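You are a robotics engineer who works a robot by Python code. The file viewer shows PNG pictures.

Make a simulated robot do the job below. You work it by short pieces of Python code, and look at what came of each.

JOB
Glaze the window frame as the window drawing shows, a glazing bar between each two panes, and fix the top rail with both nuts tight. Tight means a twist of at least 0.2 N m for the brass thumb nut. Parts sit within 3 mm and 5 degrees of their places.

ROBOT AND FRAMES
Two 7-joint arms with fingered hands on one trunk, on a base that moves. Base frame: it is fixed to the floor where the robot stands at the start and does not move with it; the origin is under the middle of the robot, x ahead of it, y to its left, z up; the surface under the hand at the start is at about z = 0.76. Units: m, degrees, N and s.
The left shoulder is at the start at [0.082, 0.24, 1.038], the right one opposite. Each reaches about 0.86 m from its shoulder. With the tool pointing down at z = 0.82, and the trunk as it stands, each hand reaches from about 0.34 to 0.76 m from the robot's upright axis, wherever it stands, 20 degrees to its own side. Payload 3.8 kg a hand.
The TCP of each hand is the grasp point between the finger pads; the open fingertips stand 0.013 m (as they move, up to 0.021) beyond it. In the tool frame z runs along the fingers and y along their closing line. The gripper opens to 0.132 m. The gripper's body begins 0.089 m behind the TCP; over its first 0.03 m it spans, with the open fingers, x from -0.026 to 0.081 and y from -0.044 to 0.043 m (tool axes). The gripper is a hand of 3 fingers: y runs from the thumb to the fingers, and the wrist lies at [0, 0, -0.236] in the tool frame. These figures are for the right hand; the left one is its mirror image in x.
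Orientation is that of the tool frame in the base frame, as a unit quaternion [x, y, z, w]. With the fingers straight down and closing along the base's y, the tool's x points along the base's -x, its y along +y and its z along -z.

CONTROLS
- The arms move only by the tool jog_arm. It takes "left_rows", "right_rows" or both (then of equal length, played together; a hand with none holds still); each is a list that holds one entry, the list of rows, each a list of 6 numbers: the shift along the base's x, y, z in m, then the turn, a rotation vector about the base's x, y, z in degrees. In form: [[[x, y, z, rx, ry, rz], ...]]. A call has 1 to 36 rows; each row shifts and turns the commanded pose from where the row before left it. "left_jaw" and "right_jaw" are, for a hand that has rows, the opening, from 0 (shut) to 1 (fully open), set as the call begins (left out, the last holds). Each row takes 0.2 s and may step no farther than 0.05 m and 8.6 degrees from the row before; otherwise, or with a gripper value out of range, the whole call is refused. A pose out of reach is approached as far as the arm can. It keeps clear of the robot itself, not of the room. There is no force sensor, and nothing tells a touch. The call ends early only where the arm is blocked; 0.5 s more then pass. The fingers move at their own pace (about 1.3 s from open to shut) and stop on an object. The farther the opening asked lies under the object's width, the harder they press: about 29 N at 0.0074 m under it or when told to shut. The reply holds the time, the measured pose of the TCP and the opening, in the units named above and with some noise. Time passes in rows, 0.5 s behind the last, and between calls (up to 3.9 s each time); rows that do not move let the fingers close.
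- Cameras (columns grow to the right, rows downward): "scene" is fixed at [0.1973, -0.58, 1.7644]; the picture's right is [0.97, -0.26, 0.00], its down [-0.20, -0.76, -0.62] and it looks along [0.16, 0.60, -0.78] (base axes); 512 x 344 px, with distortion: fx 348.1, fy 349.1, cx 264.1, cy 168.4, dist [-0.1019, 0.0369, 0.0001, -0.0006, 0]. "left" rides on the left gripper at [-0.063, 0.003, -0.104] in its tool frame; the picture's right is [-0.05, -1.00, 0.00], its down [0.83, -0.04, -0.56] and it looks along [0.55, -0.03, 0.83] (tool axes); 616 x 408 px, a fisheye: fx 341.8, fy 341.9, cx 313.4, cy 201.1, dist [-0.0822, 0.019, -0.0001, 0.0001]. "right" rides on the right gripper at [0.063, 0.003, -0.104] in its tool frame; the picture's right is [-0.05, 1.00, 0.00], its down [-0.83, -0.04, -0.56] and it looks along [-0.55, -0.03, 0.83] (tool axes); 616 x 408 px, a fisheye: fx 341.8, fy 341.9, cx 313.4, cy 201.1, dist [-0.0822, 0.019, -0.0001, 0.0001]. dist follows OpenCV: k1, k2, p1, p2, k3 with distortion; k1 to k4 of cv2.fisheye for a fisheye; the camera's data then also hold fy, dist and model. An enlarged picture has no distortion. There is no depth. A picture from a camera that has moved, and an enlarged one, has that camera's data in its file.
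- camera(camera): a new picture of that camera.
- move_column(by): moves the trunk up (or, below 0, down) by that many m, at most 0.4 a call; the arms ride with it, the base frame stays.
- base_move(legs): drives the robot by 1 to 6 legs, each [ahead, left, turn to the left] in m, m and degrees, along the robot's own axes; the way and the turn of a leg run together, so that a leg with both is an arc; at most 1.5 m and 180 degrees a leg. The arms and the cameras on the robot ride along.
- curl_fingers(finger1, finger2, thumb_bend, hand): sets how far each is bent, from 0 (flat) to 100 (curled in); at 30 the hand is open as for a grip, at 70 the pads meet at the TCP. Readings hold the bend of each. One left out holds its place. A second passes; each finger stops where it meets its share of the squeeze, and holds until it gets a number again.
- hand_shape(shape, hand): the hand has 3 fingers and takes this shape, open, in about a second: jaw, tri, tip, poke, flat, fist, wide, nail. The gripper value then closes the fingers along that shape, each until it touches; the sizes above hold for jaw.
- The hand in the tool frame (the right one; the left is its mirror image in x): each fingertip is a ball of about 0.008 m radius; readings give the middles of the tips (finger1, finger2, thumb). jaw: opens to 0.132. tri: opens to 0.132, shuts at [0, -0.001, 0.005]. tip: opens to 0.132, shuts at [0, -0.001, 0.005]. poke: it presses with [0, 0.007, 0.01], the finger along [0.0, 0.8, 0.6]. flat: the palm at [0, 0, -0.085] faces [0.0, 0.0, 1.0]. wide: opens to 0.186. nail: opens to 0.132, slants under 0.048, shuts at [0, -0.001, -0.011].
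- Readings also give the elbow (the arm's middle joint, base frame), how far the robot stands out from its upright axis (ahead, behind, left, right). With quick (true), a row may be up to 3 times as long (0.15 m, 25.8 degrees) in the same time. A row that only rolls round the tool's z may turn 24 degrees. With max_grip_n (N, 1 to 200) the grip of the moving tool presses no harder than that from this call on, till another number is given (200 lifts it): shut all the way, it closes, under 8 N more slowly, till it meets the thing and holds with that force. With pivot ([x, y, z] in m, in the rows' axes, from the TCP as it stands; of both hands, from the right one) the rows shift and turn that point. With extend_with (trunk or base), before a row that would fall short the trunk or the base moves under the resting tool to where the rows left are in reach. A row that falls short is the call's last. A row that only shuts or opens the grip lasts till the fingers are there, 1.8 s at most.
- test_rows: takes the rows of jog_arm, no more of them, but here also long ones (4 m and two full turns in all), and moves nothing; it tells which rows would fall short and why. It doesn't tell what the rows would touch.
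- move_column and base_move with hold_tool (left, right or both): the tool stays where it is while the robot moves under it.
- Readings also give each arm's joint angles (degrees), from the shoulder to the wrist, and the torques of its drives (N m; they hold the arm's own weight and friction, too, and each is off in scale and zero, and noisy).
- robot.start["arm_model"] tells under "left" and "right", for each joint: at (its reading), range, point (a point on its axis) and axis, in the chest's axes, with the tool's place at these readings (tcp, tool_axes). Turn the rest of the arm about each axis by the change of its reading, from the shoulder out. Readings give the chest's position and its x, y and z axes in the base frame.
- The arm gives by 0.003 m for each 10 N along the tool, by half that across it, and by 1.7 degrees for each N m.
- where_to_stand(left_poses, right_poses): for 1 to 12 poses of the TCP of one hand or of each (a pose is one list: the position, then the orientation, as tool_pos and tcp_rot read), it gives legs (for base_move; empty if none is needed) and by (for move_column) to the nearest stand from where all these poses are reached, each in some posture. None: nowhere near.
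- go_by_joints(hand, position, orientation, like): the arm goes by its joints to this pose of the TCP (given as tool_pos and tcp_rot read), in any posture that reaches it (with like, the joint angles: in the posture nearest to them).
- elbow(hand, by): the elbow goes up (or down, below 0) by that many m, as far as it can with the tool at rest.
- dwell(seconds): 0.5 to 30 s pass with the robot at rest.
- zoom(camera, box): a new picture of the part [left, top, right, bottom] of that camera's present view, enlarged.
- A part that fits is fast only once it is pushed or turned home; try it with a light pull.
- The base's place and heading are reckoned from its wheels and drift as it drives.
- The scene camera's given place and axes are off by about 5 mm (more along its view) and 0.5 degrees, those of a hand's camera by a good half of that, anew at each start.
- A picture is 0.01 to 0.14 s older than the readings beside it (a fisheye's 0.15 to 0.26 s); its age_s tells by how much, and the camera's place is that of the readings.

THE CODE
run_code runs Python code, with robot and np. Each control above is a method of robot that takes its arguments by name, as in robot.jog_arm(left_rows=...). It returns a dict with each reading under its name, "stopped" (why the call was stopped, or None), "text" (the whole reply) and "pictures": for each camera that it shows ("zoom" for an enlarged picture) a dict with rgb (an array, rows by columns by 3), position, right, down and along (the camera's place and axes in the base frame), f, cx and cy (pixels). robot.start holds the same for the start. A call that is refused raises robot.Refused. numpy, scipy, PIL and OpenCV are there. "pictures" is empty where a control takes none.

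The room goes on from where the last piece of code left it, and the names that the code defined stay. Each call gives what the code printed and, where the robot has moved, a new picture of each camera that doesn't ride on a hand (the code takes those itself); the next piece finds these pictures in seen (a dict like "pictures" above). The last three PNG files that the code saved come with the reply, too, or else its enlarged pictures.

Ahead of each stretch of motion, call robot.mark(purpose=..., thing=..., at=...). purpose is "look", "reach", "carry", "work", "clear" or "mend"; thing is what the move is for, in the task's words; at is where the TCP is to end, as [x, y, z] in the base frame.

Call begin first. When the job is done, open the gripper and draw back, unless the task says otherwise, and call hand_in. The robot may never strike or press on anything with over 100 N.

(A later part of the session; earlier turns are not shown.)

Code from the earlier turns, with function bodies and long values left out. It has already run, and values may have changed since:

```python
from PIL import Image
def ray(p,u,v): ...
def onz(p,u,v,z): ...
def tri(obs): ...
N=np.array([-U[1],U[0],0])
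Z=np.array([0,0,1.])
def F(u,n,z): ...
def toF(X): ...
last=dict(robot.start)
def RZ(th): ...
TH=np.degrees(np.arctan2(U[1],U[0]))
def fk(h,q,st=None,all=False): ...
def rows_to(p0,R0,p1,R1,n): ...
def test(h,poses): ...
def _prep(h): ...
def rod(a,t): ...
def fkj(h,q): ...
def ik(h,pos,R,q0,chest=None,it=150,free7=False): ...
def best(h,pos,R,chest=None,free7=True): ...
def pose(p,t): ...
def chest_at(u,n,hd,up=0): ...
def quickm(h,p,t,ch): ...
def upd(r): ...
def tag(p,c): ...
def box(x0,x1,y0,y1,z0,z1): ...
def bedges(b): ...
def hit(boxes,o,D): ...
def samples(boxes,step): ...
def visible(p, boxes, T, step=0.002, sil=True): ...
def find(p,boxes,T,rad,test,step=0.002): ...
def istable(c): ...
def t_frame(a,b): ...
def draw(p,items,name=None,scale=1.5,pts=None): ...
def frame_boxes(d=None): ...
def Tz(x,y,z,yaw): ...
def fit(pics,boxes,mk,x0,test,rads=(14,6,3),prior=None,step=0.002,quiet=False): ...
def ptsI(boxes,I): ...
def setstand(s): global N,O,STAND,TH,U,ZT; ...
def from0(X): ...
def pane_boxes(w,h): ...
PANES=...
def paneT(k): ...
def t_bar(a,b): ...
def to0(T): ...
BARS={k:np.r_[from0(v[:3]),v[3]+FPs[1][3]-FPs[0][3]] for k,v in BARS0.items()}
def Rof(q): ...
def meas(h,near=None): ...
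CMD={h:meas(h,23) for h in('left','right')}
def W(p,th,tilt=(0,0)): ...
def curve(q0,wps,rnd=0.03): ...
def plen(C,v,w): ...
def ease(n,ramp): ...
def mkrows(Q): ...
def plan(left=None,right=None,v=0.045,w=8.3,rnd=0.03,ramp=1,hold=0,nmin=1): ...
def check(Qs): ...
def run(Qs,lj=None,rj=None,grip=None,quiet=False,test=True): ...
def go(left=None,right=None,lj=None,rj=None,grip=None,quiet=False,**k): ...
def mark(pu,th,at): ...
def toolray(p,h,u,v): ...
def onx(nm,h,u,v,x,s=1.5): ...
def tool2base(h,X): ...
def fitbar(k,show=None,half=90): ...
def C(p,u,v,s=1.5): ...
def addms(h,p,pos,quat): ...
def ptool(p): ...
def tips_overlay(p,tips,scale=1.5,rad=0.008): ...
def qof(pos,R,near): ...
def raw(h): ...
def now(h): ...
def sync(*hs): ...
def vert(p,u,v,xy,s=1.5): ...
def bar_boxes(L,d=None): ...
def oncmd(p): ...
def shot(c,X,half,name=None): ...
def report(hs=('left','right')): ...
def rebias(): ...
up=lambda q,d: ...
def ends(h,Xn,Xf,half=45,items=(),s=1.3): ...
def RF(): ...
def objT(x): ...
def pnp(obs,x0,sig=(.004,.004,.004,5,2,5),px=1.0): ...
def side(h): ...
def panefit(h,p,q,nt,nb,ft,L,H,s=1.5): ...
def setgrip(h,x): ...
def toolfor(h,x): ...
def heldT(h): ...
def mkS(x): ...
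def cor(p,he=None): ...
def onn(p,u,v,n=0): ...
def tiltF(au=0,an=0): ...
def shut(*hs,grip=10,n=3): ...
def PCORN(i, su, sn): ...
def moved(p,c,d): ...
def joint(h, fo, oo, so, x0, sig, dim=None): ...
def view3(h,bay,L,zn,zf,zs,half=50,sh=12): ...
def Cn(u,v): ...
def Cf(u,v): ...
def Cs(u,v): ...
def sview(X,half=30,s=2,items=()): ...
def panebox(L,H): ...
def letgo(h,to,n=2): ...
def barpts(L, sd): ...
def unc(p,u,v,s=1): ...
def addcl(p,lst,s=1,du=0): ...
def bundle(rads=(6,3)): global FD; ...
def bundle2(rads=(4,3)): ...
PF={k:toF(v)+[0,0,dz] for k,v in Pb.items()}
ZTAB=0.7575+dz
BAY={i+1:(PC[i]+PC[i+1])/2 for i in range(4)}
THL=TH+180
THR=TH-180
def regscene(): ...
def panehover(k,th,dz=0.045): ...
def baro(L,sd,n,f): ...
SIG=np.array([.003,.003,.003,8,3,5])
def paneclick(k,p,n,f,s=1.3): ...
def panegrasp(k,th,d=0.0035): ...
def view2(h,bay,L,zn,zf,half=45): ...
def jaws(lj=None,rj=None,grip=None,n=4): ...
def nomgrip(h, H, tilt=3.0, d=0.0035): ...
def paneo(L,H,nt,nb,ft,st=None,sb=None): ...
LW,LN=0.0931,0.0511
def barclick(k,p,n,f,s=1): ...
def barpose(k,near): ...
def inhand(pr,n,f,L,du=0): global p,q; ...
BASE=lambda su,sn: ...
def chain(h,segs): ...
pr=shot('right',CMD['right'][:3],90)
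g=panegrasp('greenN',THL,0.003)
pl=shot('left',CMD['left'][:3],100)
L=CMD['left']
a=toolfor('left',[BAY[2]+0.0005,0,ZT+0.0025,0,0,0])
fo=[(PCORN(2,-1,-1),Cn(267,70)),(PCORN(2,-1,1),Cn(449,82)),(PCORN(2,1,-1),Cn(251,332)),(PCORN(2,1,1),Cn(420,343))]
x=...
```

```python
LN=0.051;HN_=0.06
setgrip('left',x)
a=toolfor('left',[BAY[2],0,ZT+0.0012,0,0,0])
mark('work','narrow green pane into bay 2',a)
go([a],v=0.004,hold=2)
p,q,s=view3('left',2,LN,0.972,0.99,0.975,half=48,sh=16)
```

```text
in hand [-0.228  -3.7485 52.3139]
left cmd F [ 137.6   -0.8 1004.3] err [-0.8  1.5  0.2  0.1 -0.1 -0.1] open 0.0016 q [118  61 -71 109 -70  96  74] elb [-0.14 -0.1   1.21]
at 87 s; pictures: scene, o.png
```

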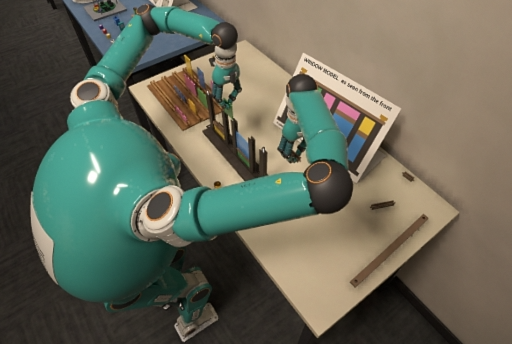

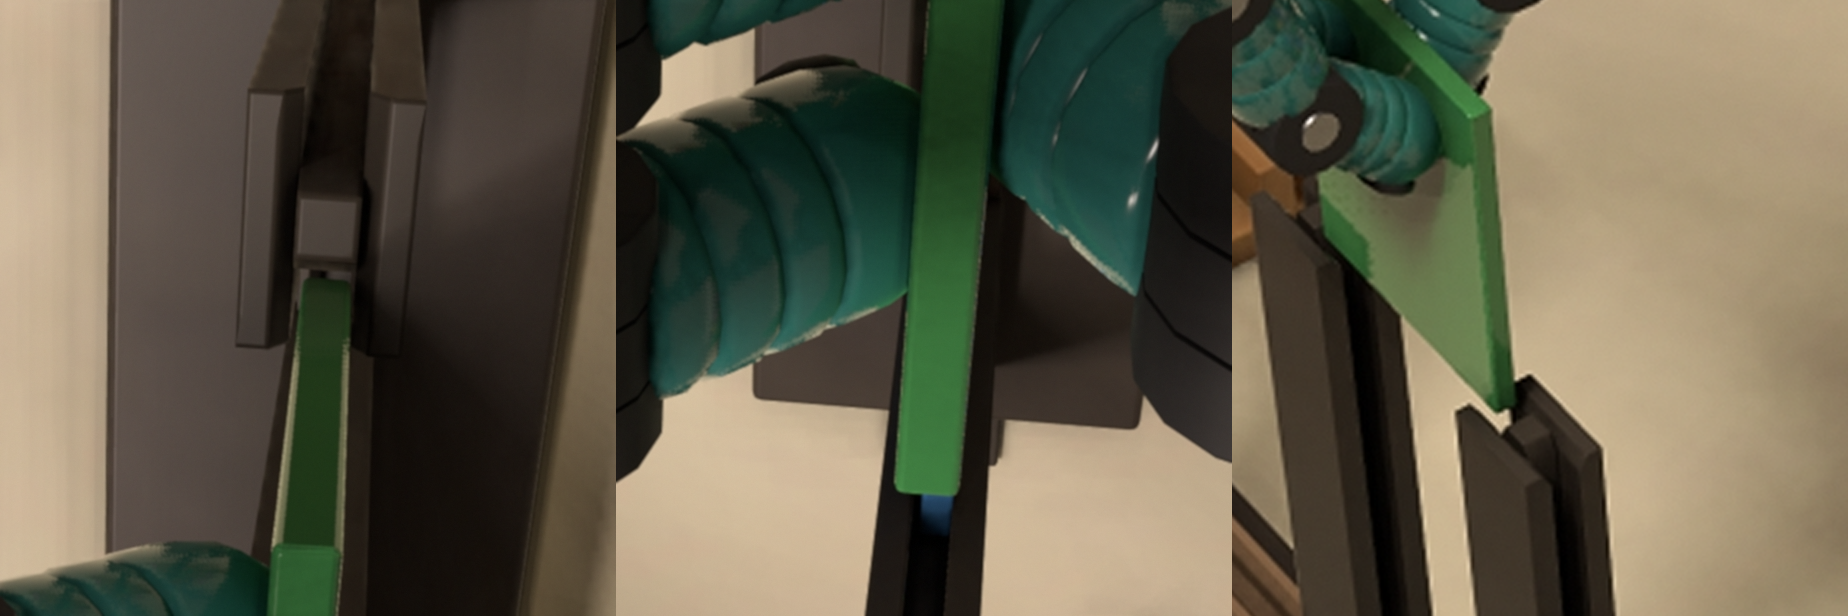

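```python
fo=[(PCORN(2,-1,-1),Cn(249,92)),(PCORN(2,-1,1),Cn(426,103)),(PCORN(2,1,-1),Cn(235,346)),(PCORN(2,1,1),Cn(400,357))]
x=joint('left',fo,*paneo(LN,0.06,(305,546),(327,280),(927,493),(1481,113),(1506,405)),[BAY[2],0,ZT+0.002,0,0,0],SIG,0.0005)
assert abs(x[0]-BAY[2])<0.0007 and abs(x[1])<0.0007
x[3:]=0;setgrip('left',x)
a=toolfor('left',[BAY[2],0,ZT-0.0005,0,0,0])
run(chain('left',[([a,up(a,-0.012)],dict(v=0.005,rnd=0.0005,ramp=0)),([up(a,-0.036)],dict(v=0.009,ramp=0,hold=1))]))
s=sview(F(0.14,0,0.96),12,2,[(panebox(LN,.06),heldT('left'),(255,0,255))])
pl=shot('left',F(0.135,0,0.955),70);Image.fromarray(pl['rgb']).save('o2.png')
```

```text
part [136.7    0.04 951.89  -0.18  -0.08  -0.38] +- [0.1  0.09 0.22 0.15 0.15 0.12] dH -0.56 
hand off [-1.61 -0.09  3.33  0.02 -0.11 -0.12] res [-0.4 -0.5 -1.   0.2  1.8  0.3  0.8  0.6  0.5 -0.1 -0.7 -0.6 -0.8  0.1  0.8 -0.3  1.9 -0.1]
Traceback (most recent call last):
  File "code88", line 4, in <module>
    assert abs(x[0]-BAY[2])<0.0007 and abs(x[1])<0.0007
           ^^^^^^^^^^^^^^^^^^^^^^^^^^^^^^^^^^^^^^^^^^^^
AssertionError
at 87 s; pictures: none, as the robot has not moved
```

```python
x[3:]=0;setgrip('left',x)
a=toolfor('left',[BAY[2],0,ZT,0,0,0])
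run(chain('left',[([a],dict(v=0.004,ramp=0)),([up(a,-0.012)],dict(v=0.004,ramp=0)),([up(a,-0.036)],dict(v=0.009,ramp=0,hold=2))]))
s=sview(F(0.14,0,0.96),12,2,[(panebox(LN,.06),heldT('left'),(255,0,255))])
pl=shot('left',F(0.135,0,0.955),70);Image.fromarray(pl['rgb']).save('o2.png')
```

```text
in hand [-1.0278 -3.7922 52.318 ]
left cmd F [138.4  -0.9 967.2] err [-0.9  2.1  0.6  0.1 -0.2 -0. ] open 0.0016 q [114  61 -72 111 -74  92  75] elb [-0.14 -0.09  1.19]
at 89 s; pictures: scene, o.png, o2.png
```

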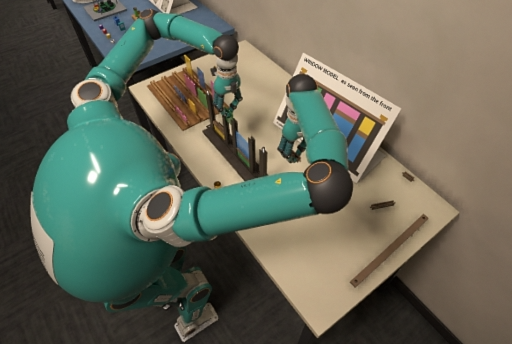

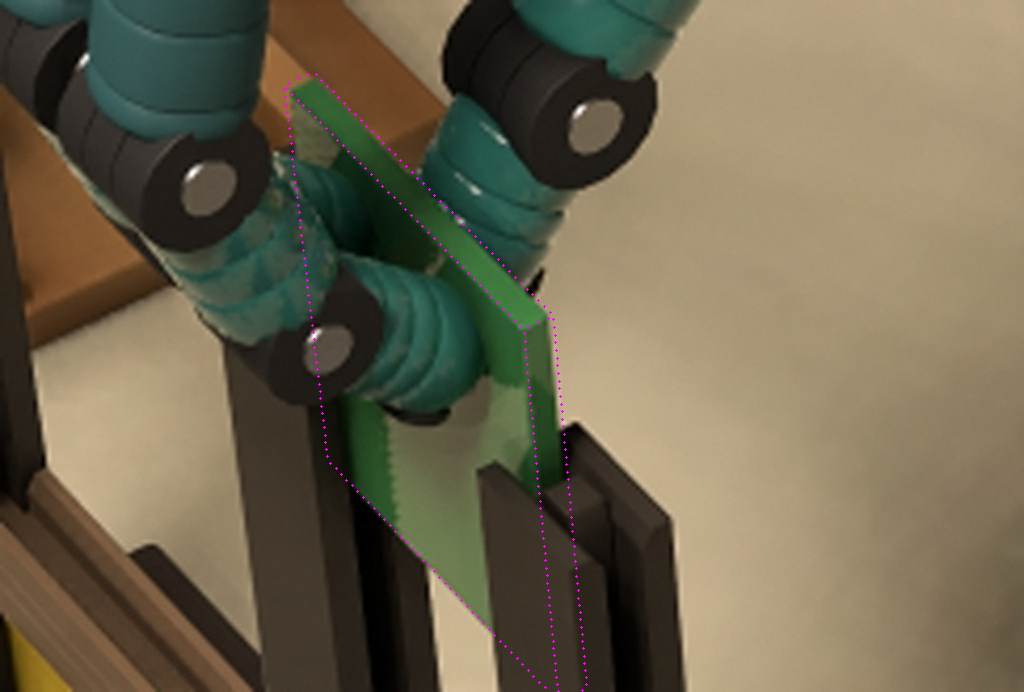

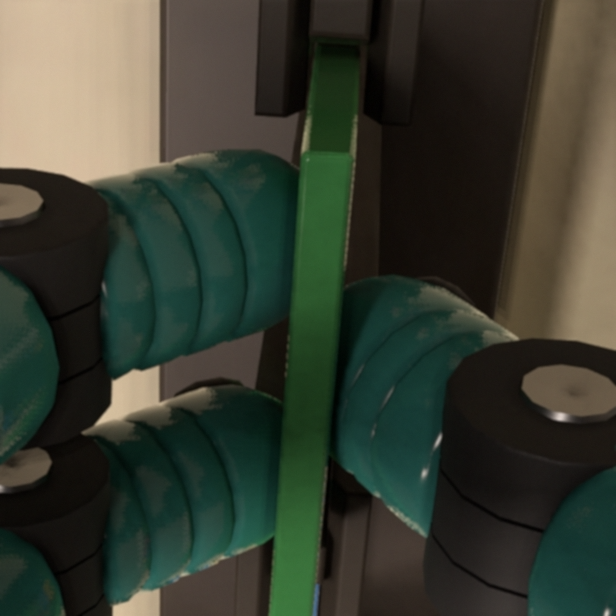

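```python
t0_=np.array(last['left_joint torques'])
go([up(CMD['left'],-0.024)],v=0.005,hold=1)
print(last['left_fingertips'],np.array(last['left_joint torques'])-t0_)
s=sview(F(0.14,0,0.94),12,1.6,[(panebox(LN,.06),heldT('left'),(255,0,255))])
```

```text
left cmd F [138.4  -0.9 943.2] err [-1.3  1.6  0.3  0.1 -0.1  0. ] open 0.0016 q [111  60 -73 112 -77  90  75] elb [-0.15 -0.09  1.18]
[[-0.0119, 0.0066, 0.0054], [0.0116, 0.0063, 0.004], [0.0, -0.0081, 0.0032]] [-0.01  0.13 -0.12  0.8  -0.08  0.11  0.01]
at 90 s; pictures: scene, o.png
```

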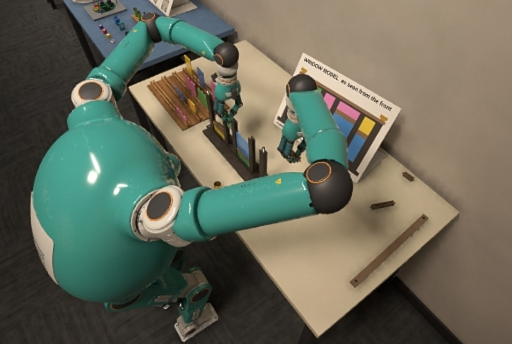

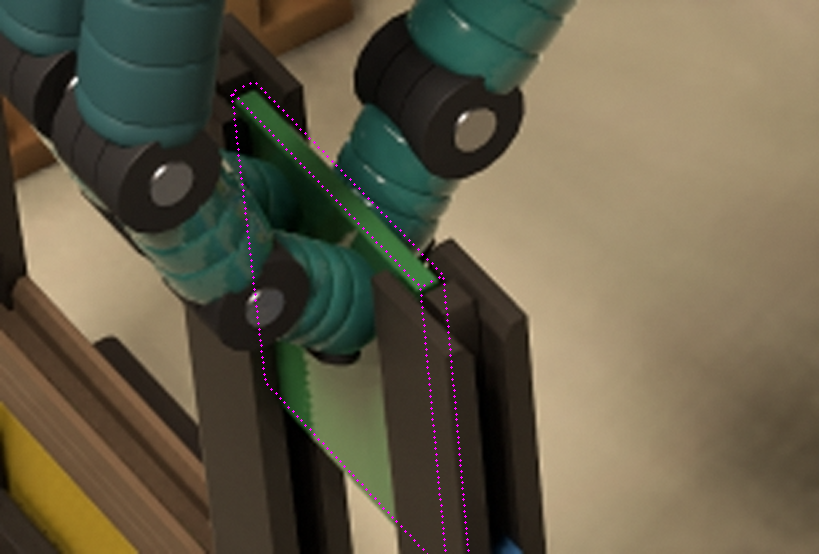

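```python
b=CMD['left'].copy();b[2]=0.866
go([b],v=0.014)
assert abs(now('left')[2]-b[2])<0.004
mark('clear','narrow green pane in bay 2',b)
jaws(lj=0.012,n=3)
s=sview(F(0.14,0,0.83),16,2,[(panebox(LN,.06),objT([BAY[2],0,0.784,0,0,0]),(255,0,255))])
# can the left hand take the short blue pane with its fingers at the back?
L=CMD['left'];a=panehover('blueS',TH,0.05)
Qs=plan([up(L,0.14),W(F(-0.12,-0.01,1.01),TH+50),W(up(a,0.06)[:3],TH+8),a,panegrasp('blueS',TH)],rnd=0.035,ramp=2);print(len(Qs['left']),check(Qs))
```

```text
left cmd F [138.4  -0.9 866. ] err [-1.2  2.3 -0.1  0.2 -0.1  0. ] open 0.0019 q [104  58 -78 113 -86  83  76] elb [-0.15 -0.09  1.14]
open 0.0095 0.0076
29 every row is in reach
at 94 s; pictures: scene, o.png
```

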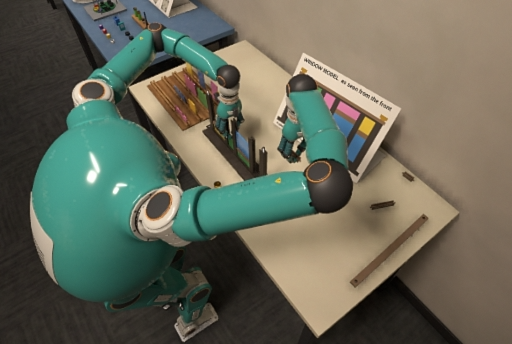

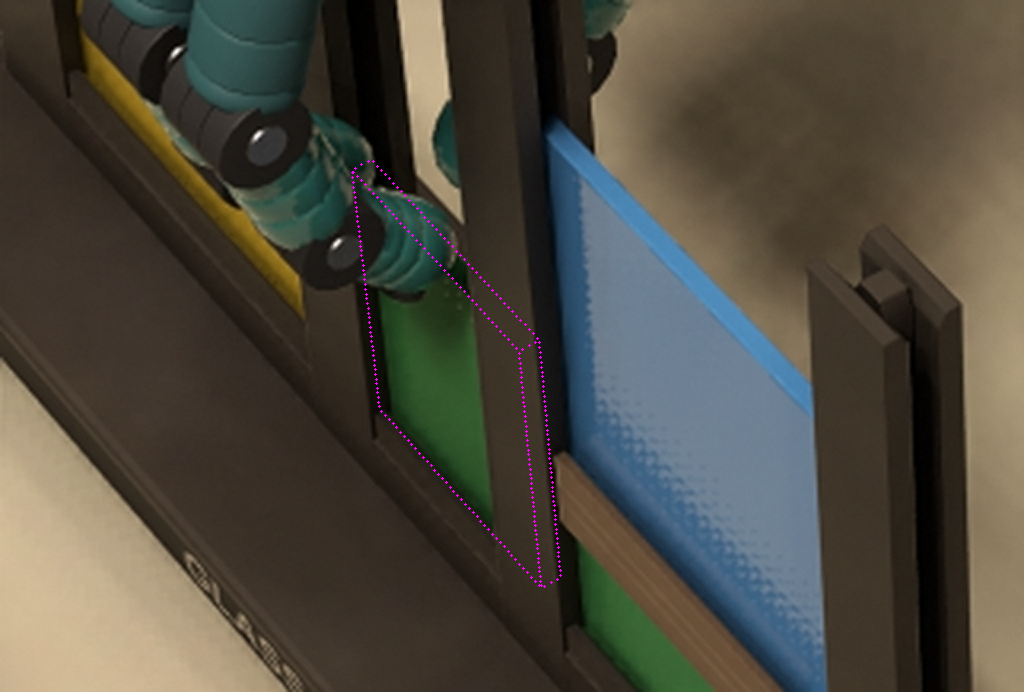

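```python
TILT=tiltF(4.0,0)
PF['blueS'][:2]=[-0.2515,-0.0145]
a=W(F(*PF['blueS'])+0.045*Z,TH,TILT);b=toolfor('right',[BAY[2],0,ZT+0.008+0.005,0,0,0])
mark('carry','short glazing bar to bay 2; left hand to the short blue pane',b)
go([up(L,0.14),W(F(-0.14,-0.015,1.0),TH+45),W(up(a,0.06)[:3],TH+5,TILT),a],[W(F(0.33,0.015,1.01),THR),up(b,0.035),b],rnd={'left':0.035,'right':0.025},ramp=2,hold=1,lj=0.0125)
p,q=view2('right',2,LN,0.96,0.96,half=42);q2=shot('right',F(0.005,0,ZT+0.005),30)
pl=shot('left',F(*PF['blueS'])+0.015*N,140)
Image.fromarray(np.hstack([p['rgb'],q['rgb'],q2['rgb']])).save('o.png')
draw(pl,[(pane_boxes(*PANES[k][3:]),paneT(k),(255,255,255)) for k in ('pinkW',)],'o2',1.3);
```

```text
left cmd F [-251.5  -14.5  849.9] err [-2.2  3.3 -0.3 -0.1 -0.1  0.3] open 0.0121 q [  73  107  -68  102  -78   66 -167] elb [-0.29 -0.31  1.18]
right cmd F [138.3   0.7 972.9] err [ 0.3 -1.4 -2.  -0.2  0.3 -0.2] open 0.0076 q [137  25 -93  82 -60  78  83] elb [ 0.43 -0.06  1.26]
at 100 s; pictures: scene, o.png, o2.png
```

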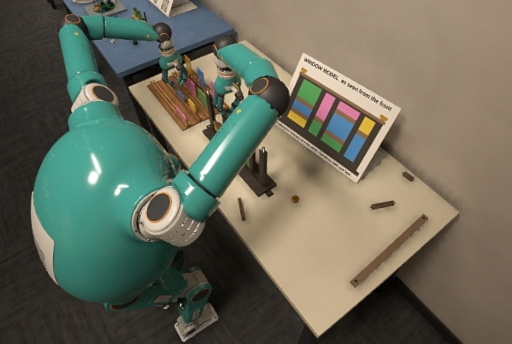

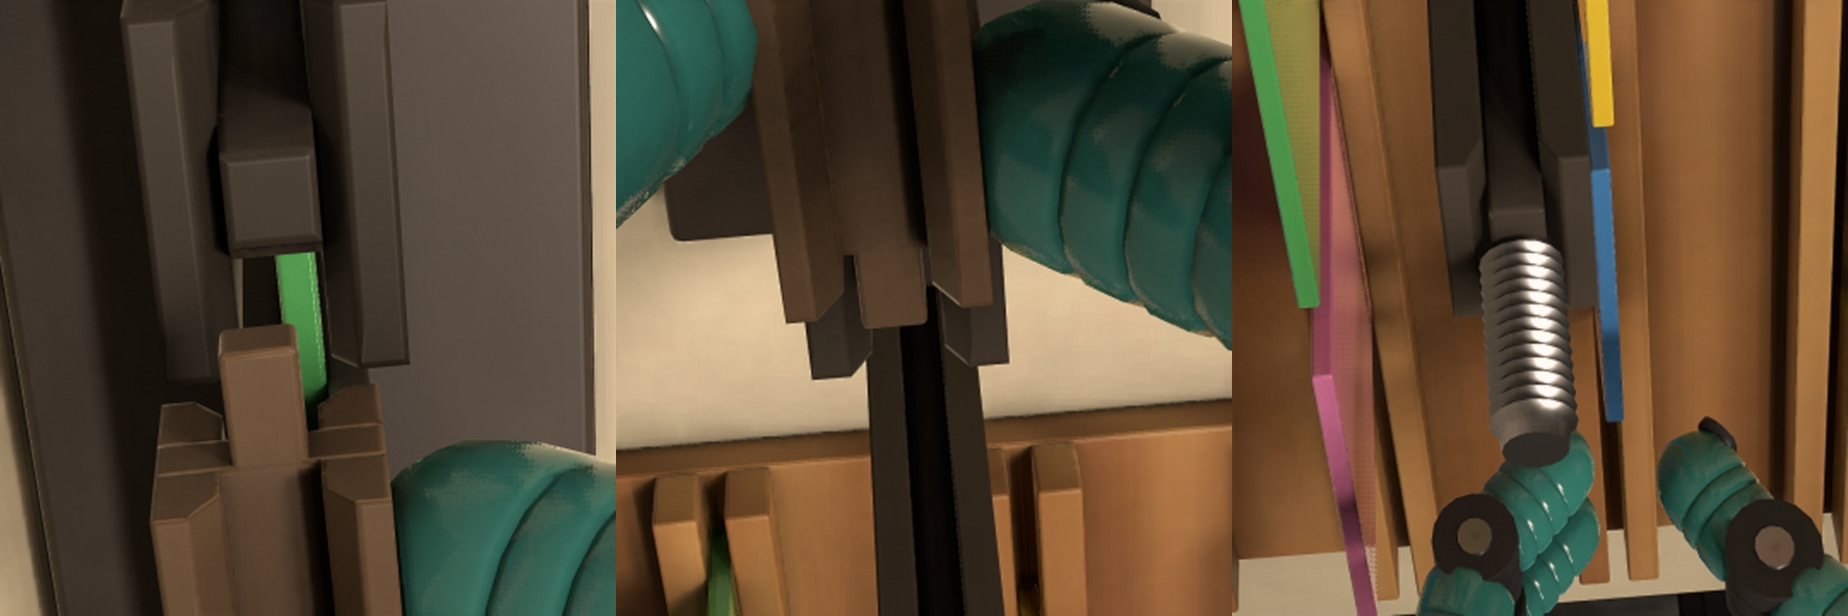

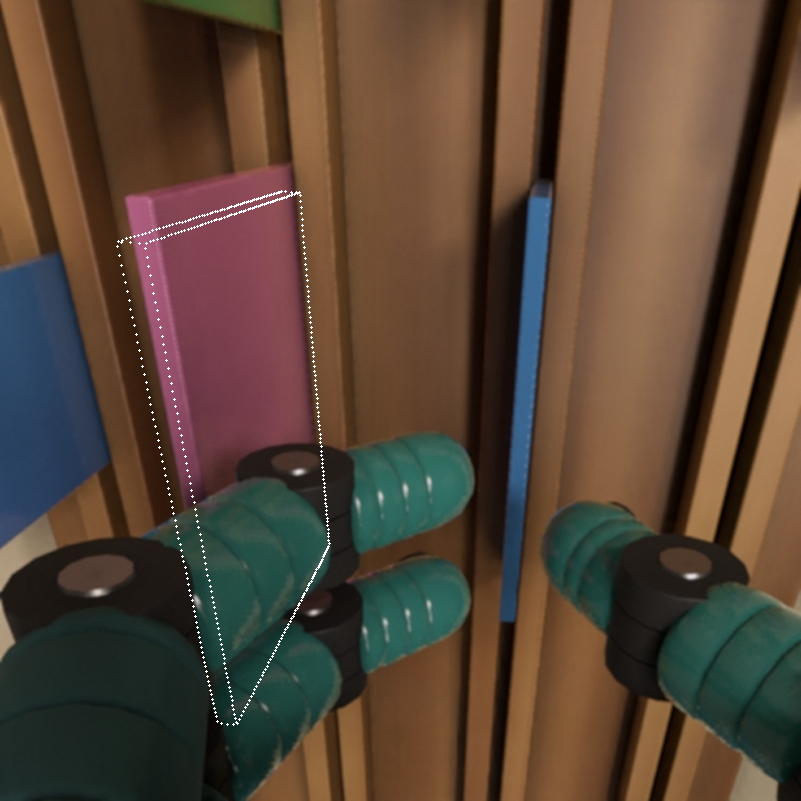

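```python
fo=[(PCORN(3,1,1),Cn(124,22)),(PCORN(3,1,-1),Cn(384,1)),(PCORN(3,-1,1),Cn(167,383)),(PCORN(3,-1,-1),Cn(409,363)),(PCORN(2,-1,1),Cf(812,379)),(PCORN(2,-1,-1),Cf(1009,363)),
    (PCORN(1,1,1),C(q2,1437-1232,168,1)),(PCORN(1,1,-1),C(q2,1589-1232,155,1)),(PCORN(1,-1,1),C(q2,1453-1232,316,1)),(PCORN(1,-1,-1),C(q2,1596-1232,306,1))]
x=joint('right',fo,baro(LN,1,[(151,522),(391,499),(160,404),(377,383),(258,346)],[(786,323),(992,305),(894,326)]),[],[BAY[2],0,ZT+0.013,0,0,0],SIG)
PANES={k:v[:3]+(LW if v[3]>0.07 else LN,v[4]) for k,v in PANES.items()}
paneclick('blueS',pl,(538,197),(508,621),1.3)
print('pinkW near top front',toF(onz(*C(pl,154,196,1.3),PF['pinkW'][2]))*1000)
pk=onz(*C(pl,154,196,1.3),PF['pinkW'][2])
t,R=ptool(pl);o,d=ray(*C(pl,95,575,1.3));o=R.inv().apply(o-t);d=R.inv().apply(d);print('finger knuckle',[(o+d*(xx-o[0])/d[0])*1000 for xx in(-0.021,-0.022)])
o,d=ray(*C(pl,2,598,1.3));o=R.inv().apply(o-t);d=R.inv().apply(d);print('its rim',[(o+d*(xx-o[0])/d[0])*1000 for xx in(-0.021,-0.022)])
```

```text
part [139.11   0.84 964.09  -0.14  -0.48   0.76] +- [0.1  0.05 0.22 0.22 0.15 0.06] dH 0.0 
hand off [ 1.25  0.22 -0.1  -0.1  -0.13  0.  ] res [-2.2  0.2  1.9 -2.8  0.7  3.5  0.2  2.1  0.2 -2.  -0.4 -2.4 -2.3  0.1 -0.6  0.9  0.5  0.8  1.9 -0.6 -0.2 -0.5  0.8 -1.5  1.2 -1.1 -0.4 -1.8 -0.8
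  4.1 -0.3  0.2 -0.4 -1.   0.1  1.6]
blueS [-246.9  -16.   804.9] len 91.6 moved [ 4.6 -1.5  0. ]
pinkW near top front [-200.7199   36.1692  841.3533]
finger knuckle [array([-21.    ,  42.924 , -38.5306]), array([-22.    ,  41.9981, -40.0711])]
its rim [array([-21.    ,  49.7234, -43.3821]), array([-22.    ,  48.6378, -44.8087])]
at 100 s; pictures: none, as the robot has not moved
```

```python
def paneclick(k,p,n,f,s=1.3):
    z0=PF[k][2];zs=z0+np.arange(-0.004,0.0041,0.0002)
    z=zs[np.argmin([abs(np.linalg.norm(onz(*C(p,*n,s),z)-onz(*C(p,*f,s),z))-PANES[k][3]) for z in zs])];z=(2*z+z0)/3
    a=toF(onz(*C(p,*n,s),z));b=toF(onz(*C(p,*f,s),z));c=(a+b)/2
    print(k,np.round(c*1000,1),'len',round(np.linalg.norm(a-b)*1000,1),'moved',np.round((c-PF[k])*1000,1));PF[k]=c
def panegrasp(k,th,d=0.003):
    sg=1 if abs(th-TH)<90 else -1
    g=W(F(*PF[k])-d*Z,th,tiltF(3.7*sg,0));g[:3]+=Rof(g).apply([0,0.0013,0]);return g
paneclick('blueS',pl,(538,197),(508,621),1.3)
setgrip('right',x)
g=panegrasp('blueS',TH);a=toolfor('right',[BAY[2],0,ZT+0.008+0.001,0,0,0])
mark('work','short glazing bar into bay 2',a)
go([up(g,0.025),g],[a],v={'left':0.013,'right':0.004},rnd=0.005,hold=2)
p,q=view2('right',2,LN,0.958,0.958,half=46);pl=shot('left',CMD['left'][:3]+0.02*N,170)
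Image.fromarray(np.hstack([p['rgb'],q['rgb'],pl['rgb']])).save('o.png')
```

```text
blueS [-247.6  -16.   803.3] len 92.6 moved [-0.6  0.  -1.6]
in hand [ 0.8146 -0.5423  8.7796]
left cmd F [-247.6  -14.7  800.3] err [-0.7  2.7 -0.1  0.  -0.   0. ] open 0.0121 q [  72  102  -74  101  -82   59 -165] elb [-0.29 -0.29  1.17]
right cmd F [136.8  -0.1 968.5] err [-0.7 -2.4 -1.5  0.  -0.1 -0.4] open 0.0076 q [136  25 -94  82 -61  77  84] elb [ 0.43 -0.06  1.25]
at 101 s; pictures: scene, o.png
```

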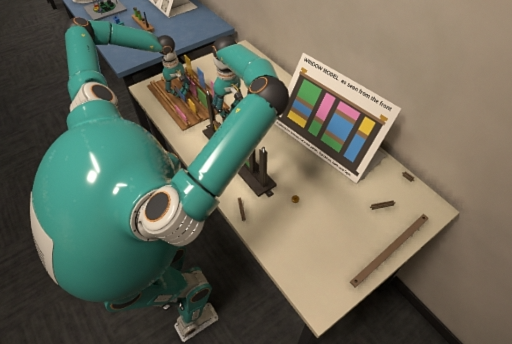

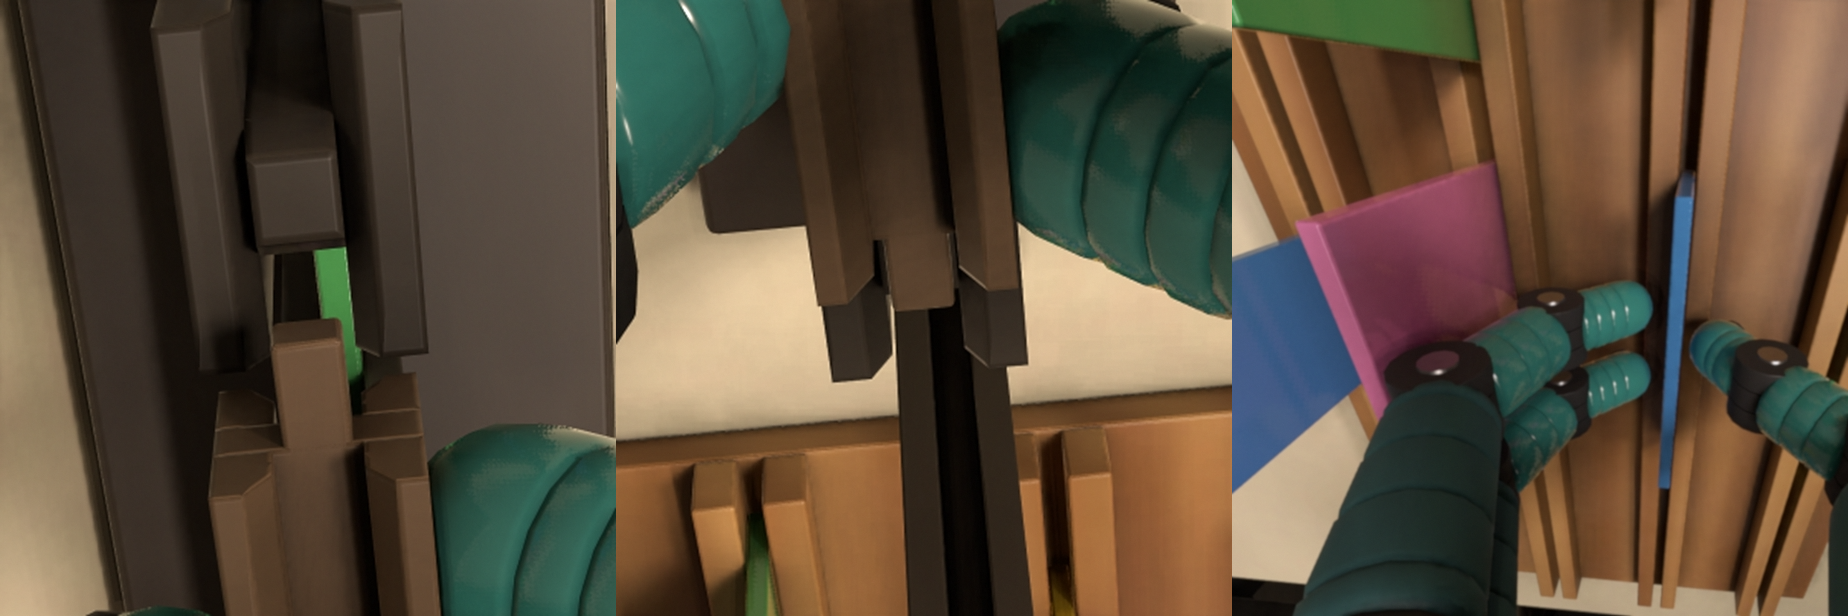

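```python
fo=[(PCORN(3,1,1),Cn(155,31)),(PCORN(3,1,-1),Cn(403,10)),(PCORN(3,-1,1),Cn(200,372)),(PCORN(3,-1,-1),Cn(428,353)),(PCORN(2,-1,1),Cf(833,381)),(PCORN(2,-1,-1),Cf(1027,364))]
x=joint('right',fo,baro(LN,1,[(209,499),(432,477),(219,392),(415,372),(307,338)],[(818,306),(1020,288),(923,307)]),[],[BAY[2],0,ZT+0.009,0,0,0],SIG)
```

```text
part [137.47  -0.2  959.92   0.18  -0.74   0.36] +- [0.11 0.04 0.23 0.24 0.2  0.08] dH 0.0 
hand off [ 1.13  0.08  0.08 -0.25 -0.18  0.15] res [-1.2  0.6 -0.1 -2.8  1.6  3.2  0.7  0.7 -1.2 -0.8  0.2 -0.9  1.8 -0.6 -1.8 -0.7 -0.1 -2.3 -0.  -2.3  0.2  4.1  1.1 -0.  -1.7 -1.   0.4  2.7]
at 101 s; pictures: none, as the robot has not moved
```

```python
go(right=[up(CMD['right'],-0.02)+np.r_[0.0002*N,0,0,0]],v=0.004,hold=1)
p,q=view2('right',2,LN,0.945,0.945,half=46);Image.fromarray(np.hstack([p['rgb'],q['rgb']])).save('o.png')
```

```text
right cmd F [136.8   0.1 948.5] err [-0.7 -2.1 -0.9  0.  -0.2 -0.3] open 0.0076 q [134  24 -94  82 -62  76  84] elb [ 0.43 -0.05  1.24]
at 103 s; pictures: scene, o.png
```

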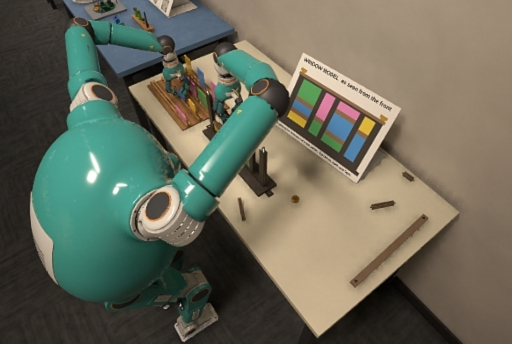

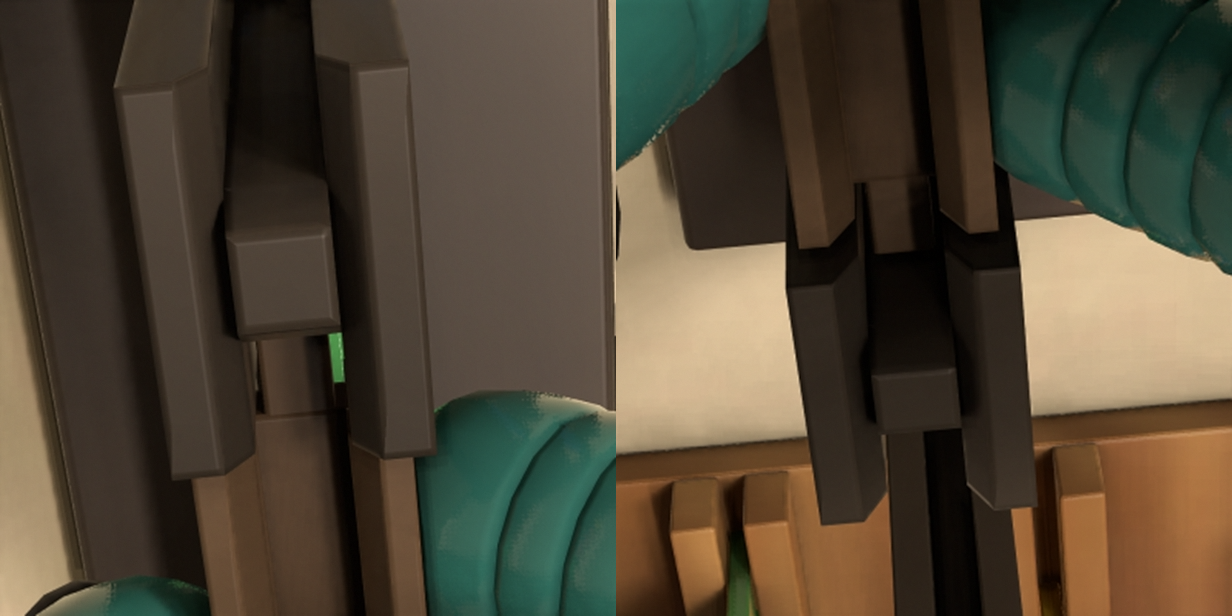

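```python
b=CMD['right'].copy();b[2]=0.8668
go(right=[b],v=0.014)
assert last['right_opening']>0.005 and abs(now('right')[2]-b[2])<0.004
mark('clear','short bar in bay 2; left hand grips the blue pane',CMD['right'])
jaws(lj=0,rj=0.027,grip=25,n=3);assert last['left_opening']<0.004
def griphere(k,H):
    R=RF().as_matrix();setgrip('left',np.r_[PF[k]-[0,0,H],0,0,0])
griphere('blueS',0.0395)
L=CMD['left'];R_=CMD['right']
a=toolfor('left',[BAY[1]+0.003,0,ZT+0.005,0,0,0]);b=barpose('A',-272);b[2]=ZTAB+0.055
mark('carry','short blue pane to bay 1; right hand to a long glazing bar',a)
Qs=plan([up(L,0.11),W(F(-0.10,-0.005,1.03),TH,TILT),up(a,0.035),a],[up(R_,0.135),W(F(0.36,-0.10,1.0),-268),up(b,0.08),b],rnd={'left':0.035,'right':0.03},ramp=2,hold=2)
print(check(Qs))
```

```text
right cmd F [136.8   0.1 866.8] err [ 0.1 -1.1 -1.5  0.  -0.1 -0.3] open 0.0076 q [128  21 -99  83 -68  68  86] elb [ 0.42 -0.04  1.2 ]
open 0.001 0.0261
in hand [-0.     -3.6554 36.4239]
every row is in reach
at 106 s; pictures: scene
```

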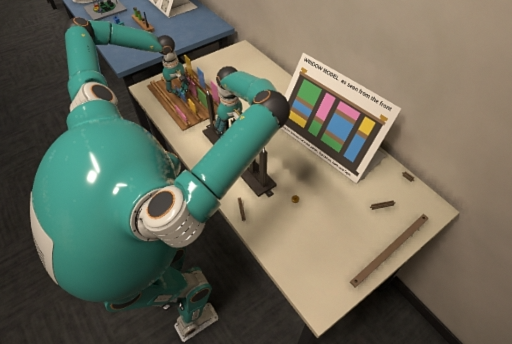

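```python
run(Qs)
p,q,s=view3('left',1,LW,0.96,0.975,0.97,half=48,sh=14)
pr=shot('right',BARS['A'][:3],110);a=draw(pr,[],None,1)
s2=shot('scene',F(0.14,0,0.845),14);b=draw(s2,[(bar_boxes(LN),objT([BAY[2],0,0.846,0,0,0]),(0,255,0))],None,1.78)
Image.fromarray(np.hstack([a,b[:616]])).save('o2.png')
```

```text
left cmd F [ 59.5   1.3 992.3] err [-1.3  3.4  0.1  0.1  0.   0. ] open 0.0 q [ 106   74  -60  119  -78   97 -111] elb [-0.21 -0.15  1.18]
right cmd F [ 368.4 -113.4  813.9] err [-0.3 -1.  -0.6 -0.4  0.1 -0.2] open 0.0262 q [ 124   56 -112  139 -100   58  134] elb [ 0.61 -0.06  1.21]
at 110 s; pictures: scene, o.png, o2.png
```

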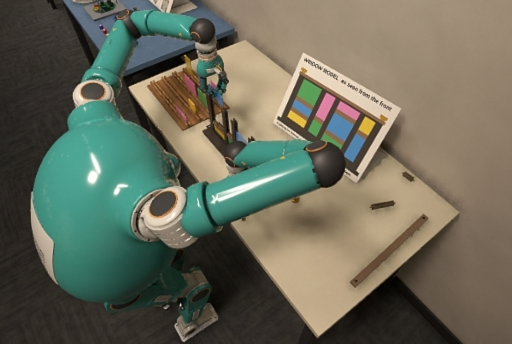

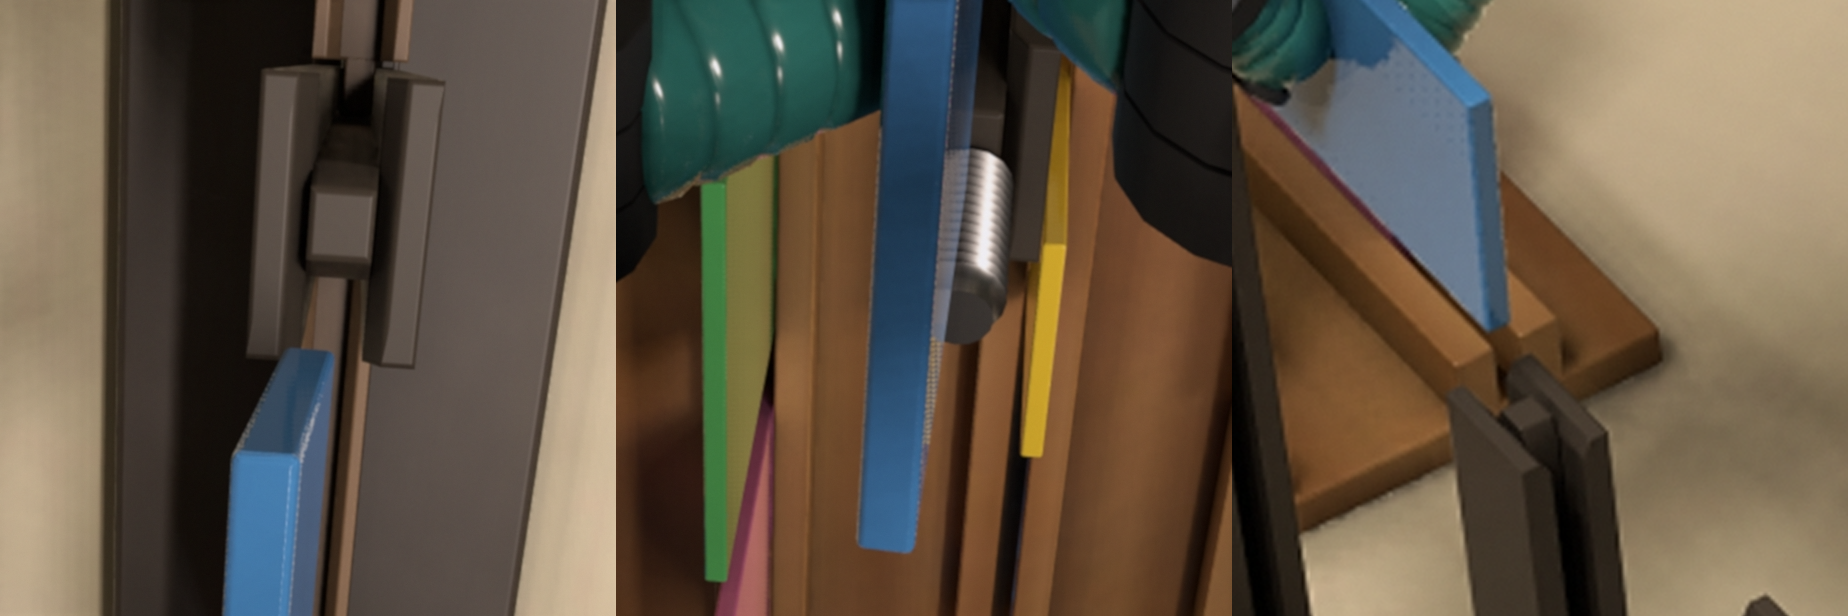

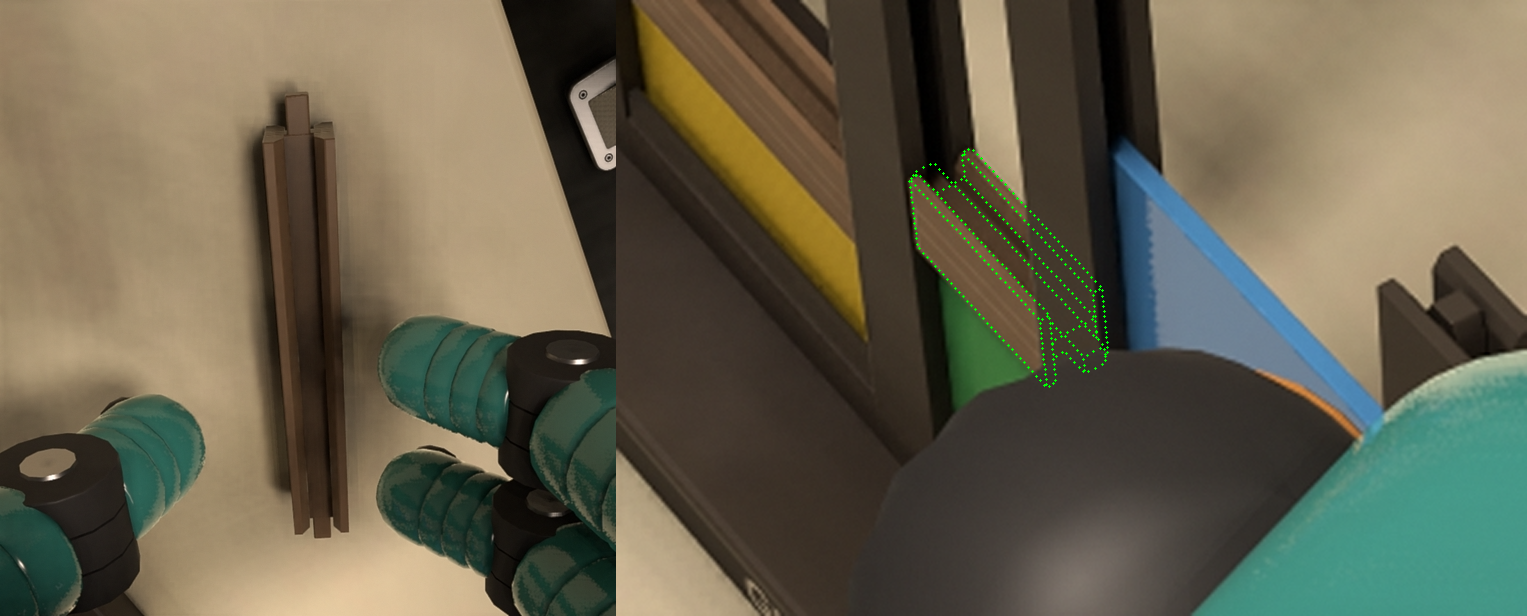

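```python
fo=[(PCORN(2,1,1),Cn(263,71)),(PCORN(2,1,-1),Cn(445,84)),(PCORN(2,-1,1),Cn(247,356)),(PCORN(2,-1,-1),Cn(414,368)),(PCORN(1,-1,-1),Cf(1036,262))]
x=joint('left',fo,*paneo(LW,0.0395,(266,454),(310,351),(886,550),(1481,100),(1498,327)),[BAY[1],0,ZT+0.006,0,0,0],SIG,0.0005)
barclick('A',pr,(297,94),(323,537),1)
setgrip('left',x)
a=toolfor('left',[BAY[1],0,ZT+0.0015,0,0,0]);b=barpose('A',-272);print(a-CMD['left'])
```

```text
part [ 52.97   1.71 959.79  -2.33  -0.41  -0.1 ] +- [0.1  0.1  0.23 0.18 0.1  0.07] dH 0.25 
hand off [-5.58  1.83  1.5  -0.04 -0.05  0.13] res [-0.4 -0.4  0.5 -1.4 -0.6  1.5  0.1  1.2  0.2 -0.3  0.1 -0.3  0.1  0.4  0.  -0.2 -0.1 -0.5  0.2  0. ]
A [ 0.2926  0.0341  0.7655 87.412 ] len 0.09274025785755938 moved [-3.732   2.4176 -1.3333 -0.0414]
in hand [ 6.5318 -1.6835 32.4559]
[-0.0014 -0.0046 -0.0077  0.0861  1.2425 -2.018 ]
at 110 s; pictures: none, as the robot has not moved
```

```python
mark('work','short blue pane into bay 1; right hand reaches its bar',a)
go([a],[up(b,0.02),b],v={'left':0.004,'right':0.015},rnd=0.005,hold=2)
p,q,s=view3('left',1,LW,0.955,0.972,0.965,half=48)
pr=shot('right',CMD['right'][:3],130);Image.fromarray(pr['rgb']).save('o2.png')
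```

```text
left cmd F [ 63.3  -1.7 984.6] err [-1.   3.1 -0.4 -0.1 -0.1  0.2] open 0.0 q [ 105   74  -60  122  -81   96 -109] elb [-0.21 -0.15  1.17]
right cmd F [ 364.7 -116.   773.7] err [-1.1 -1.8  0.1 -0.4  0.1 -0.3] open 0.0267 q [ 118   52 -114  136 -107   58  138] elb [ 0.6  -0.05  1.18]
at 111 s; pictures: scene, o.png, o2.png
```

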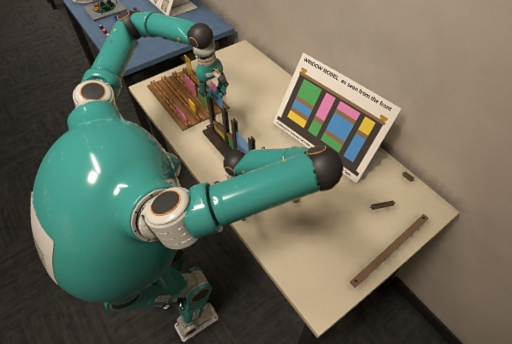

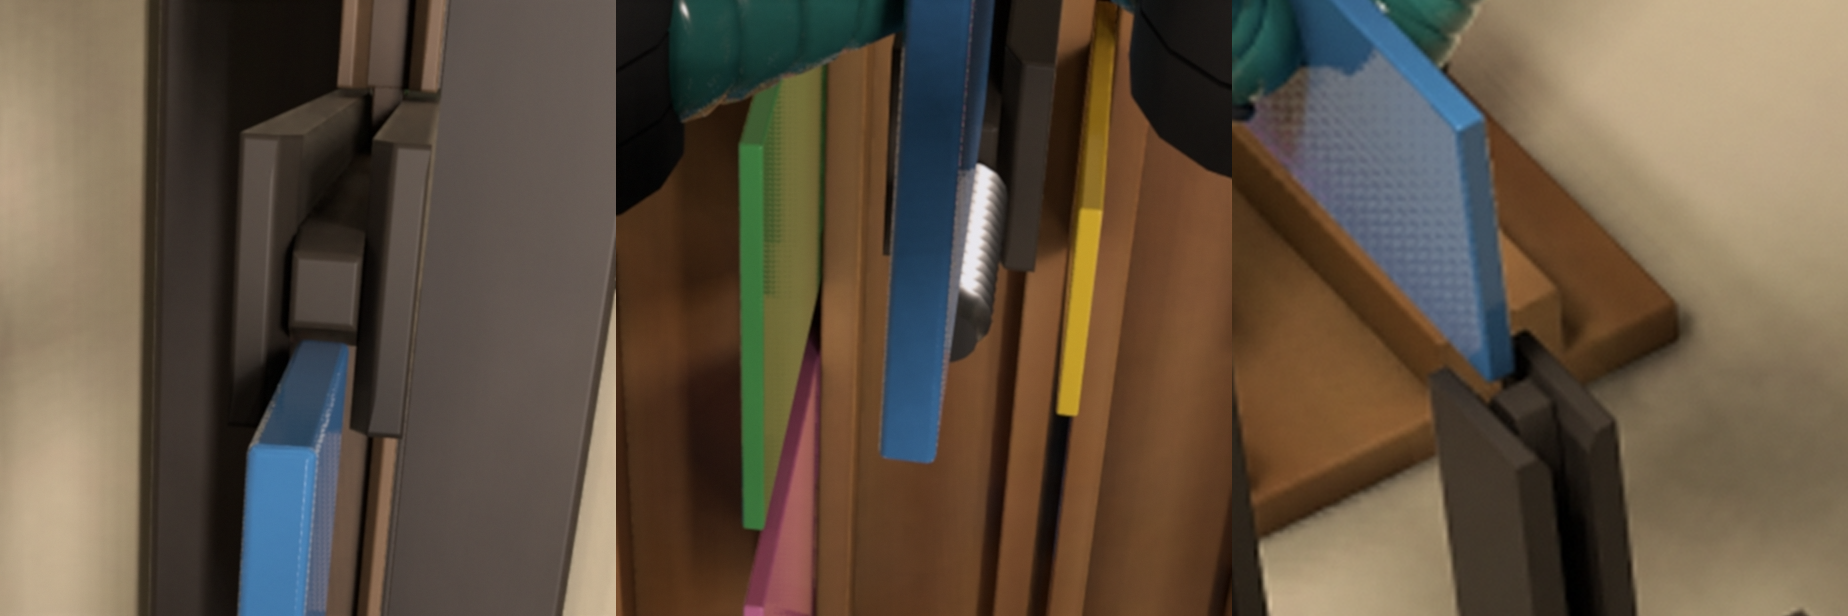

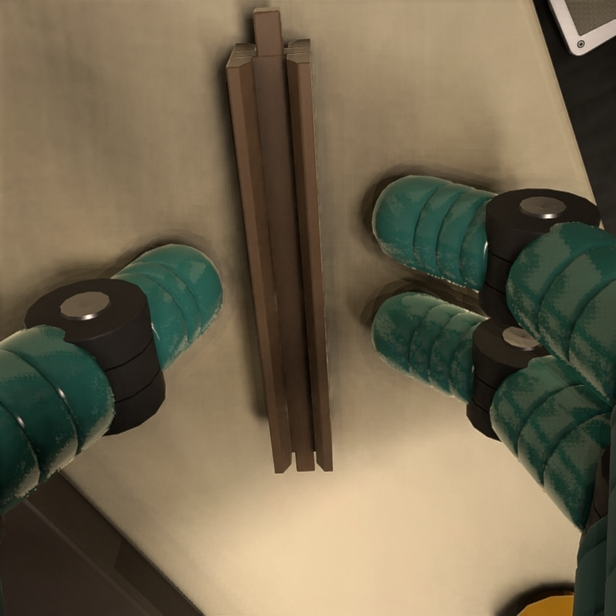

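```python
fo=[(PCORN(2,1,1),Cn(242,135)),(PCORN(2,1,-1),Cn(432,148)),(PCORN(2,-1,1),Cn(228,424)),(PCORN(2,-1,-1),Cn(402,436)),(PCORN(1,-1,-1),Cf(1035,271)),(PCORN(1,-1,1),Cf(883,255)),(PCORN(1,1,-1),Cf(1055,66))]
x=joint('left',fo,*paneo(LW,0.0395,(282,446),(324,343),(908,461),(1471,128),(1498,376)),[BAY[1],0,ZT+0.002,0,0,0],SIG,0.0005)
def enter(h,bay,x,z0,depth=0.015,tol=0.0012):
    assert abs(x[0]-BAY[bay])<tol and abs(x[1])<tol and np.abs(x[3:]).max()<0.9
    x=x.copy();x[3:]=0;setgrip(h,x)
    a=toolfor(h,[BAY[bay],0,min(z0,x[2]),0,0,0])
    run(chain(h,[([a],dict(v=0.004,ramp=0)),([up(a,-depth)],dict(v=0.004,ramp=0,hold=1))]))
enter('left',1,x,ZT)
s=sview(F(0.075,0,0.955),15,1.6,[(panebox(LW,.0395),heldT('left'),(255,0,255))])
```

```text
part [ 57.53   0.   952.25   0.02   0.13  -0.45] +- [0.09 0.09 0.21 0.17 0.09 0.06] dH -0.41 
hand off [-4.53  1.69  1.08  0.07 -0.12 -0.02] res [-1.3 -1.3 -0.5 -2.1  0.1  1.5  0.3  2.6 -0.3  0.8 -0.3 -0.2  0.3 -1.1  0.5 -0.7  0.9  1.7  0.1 -0.4  0.4 -1.8  2.5  0.5]
in hand [ 5.5    -1.6784 32.4028]
left cmd F [ 62.2  -1.7 968.1] err [-1.   3.7  0.  -0.1 -0.1  0.2] open 0.0 q [ 103   74  -61  123  -83   94 -109] elb [-0.21 -0.15  1.17]
at 113 s; pictures: scene, o.png
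```

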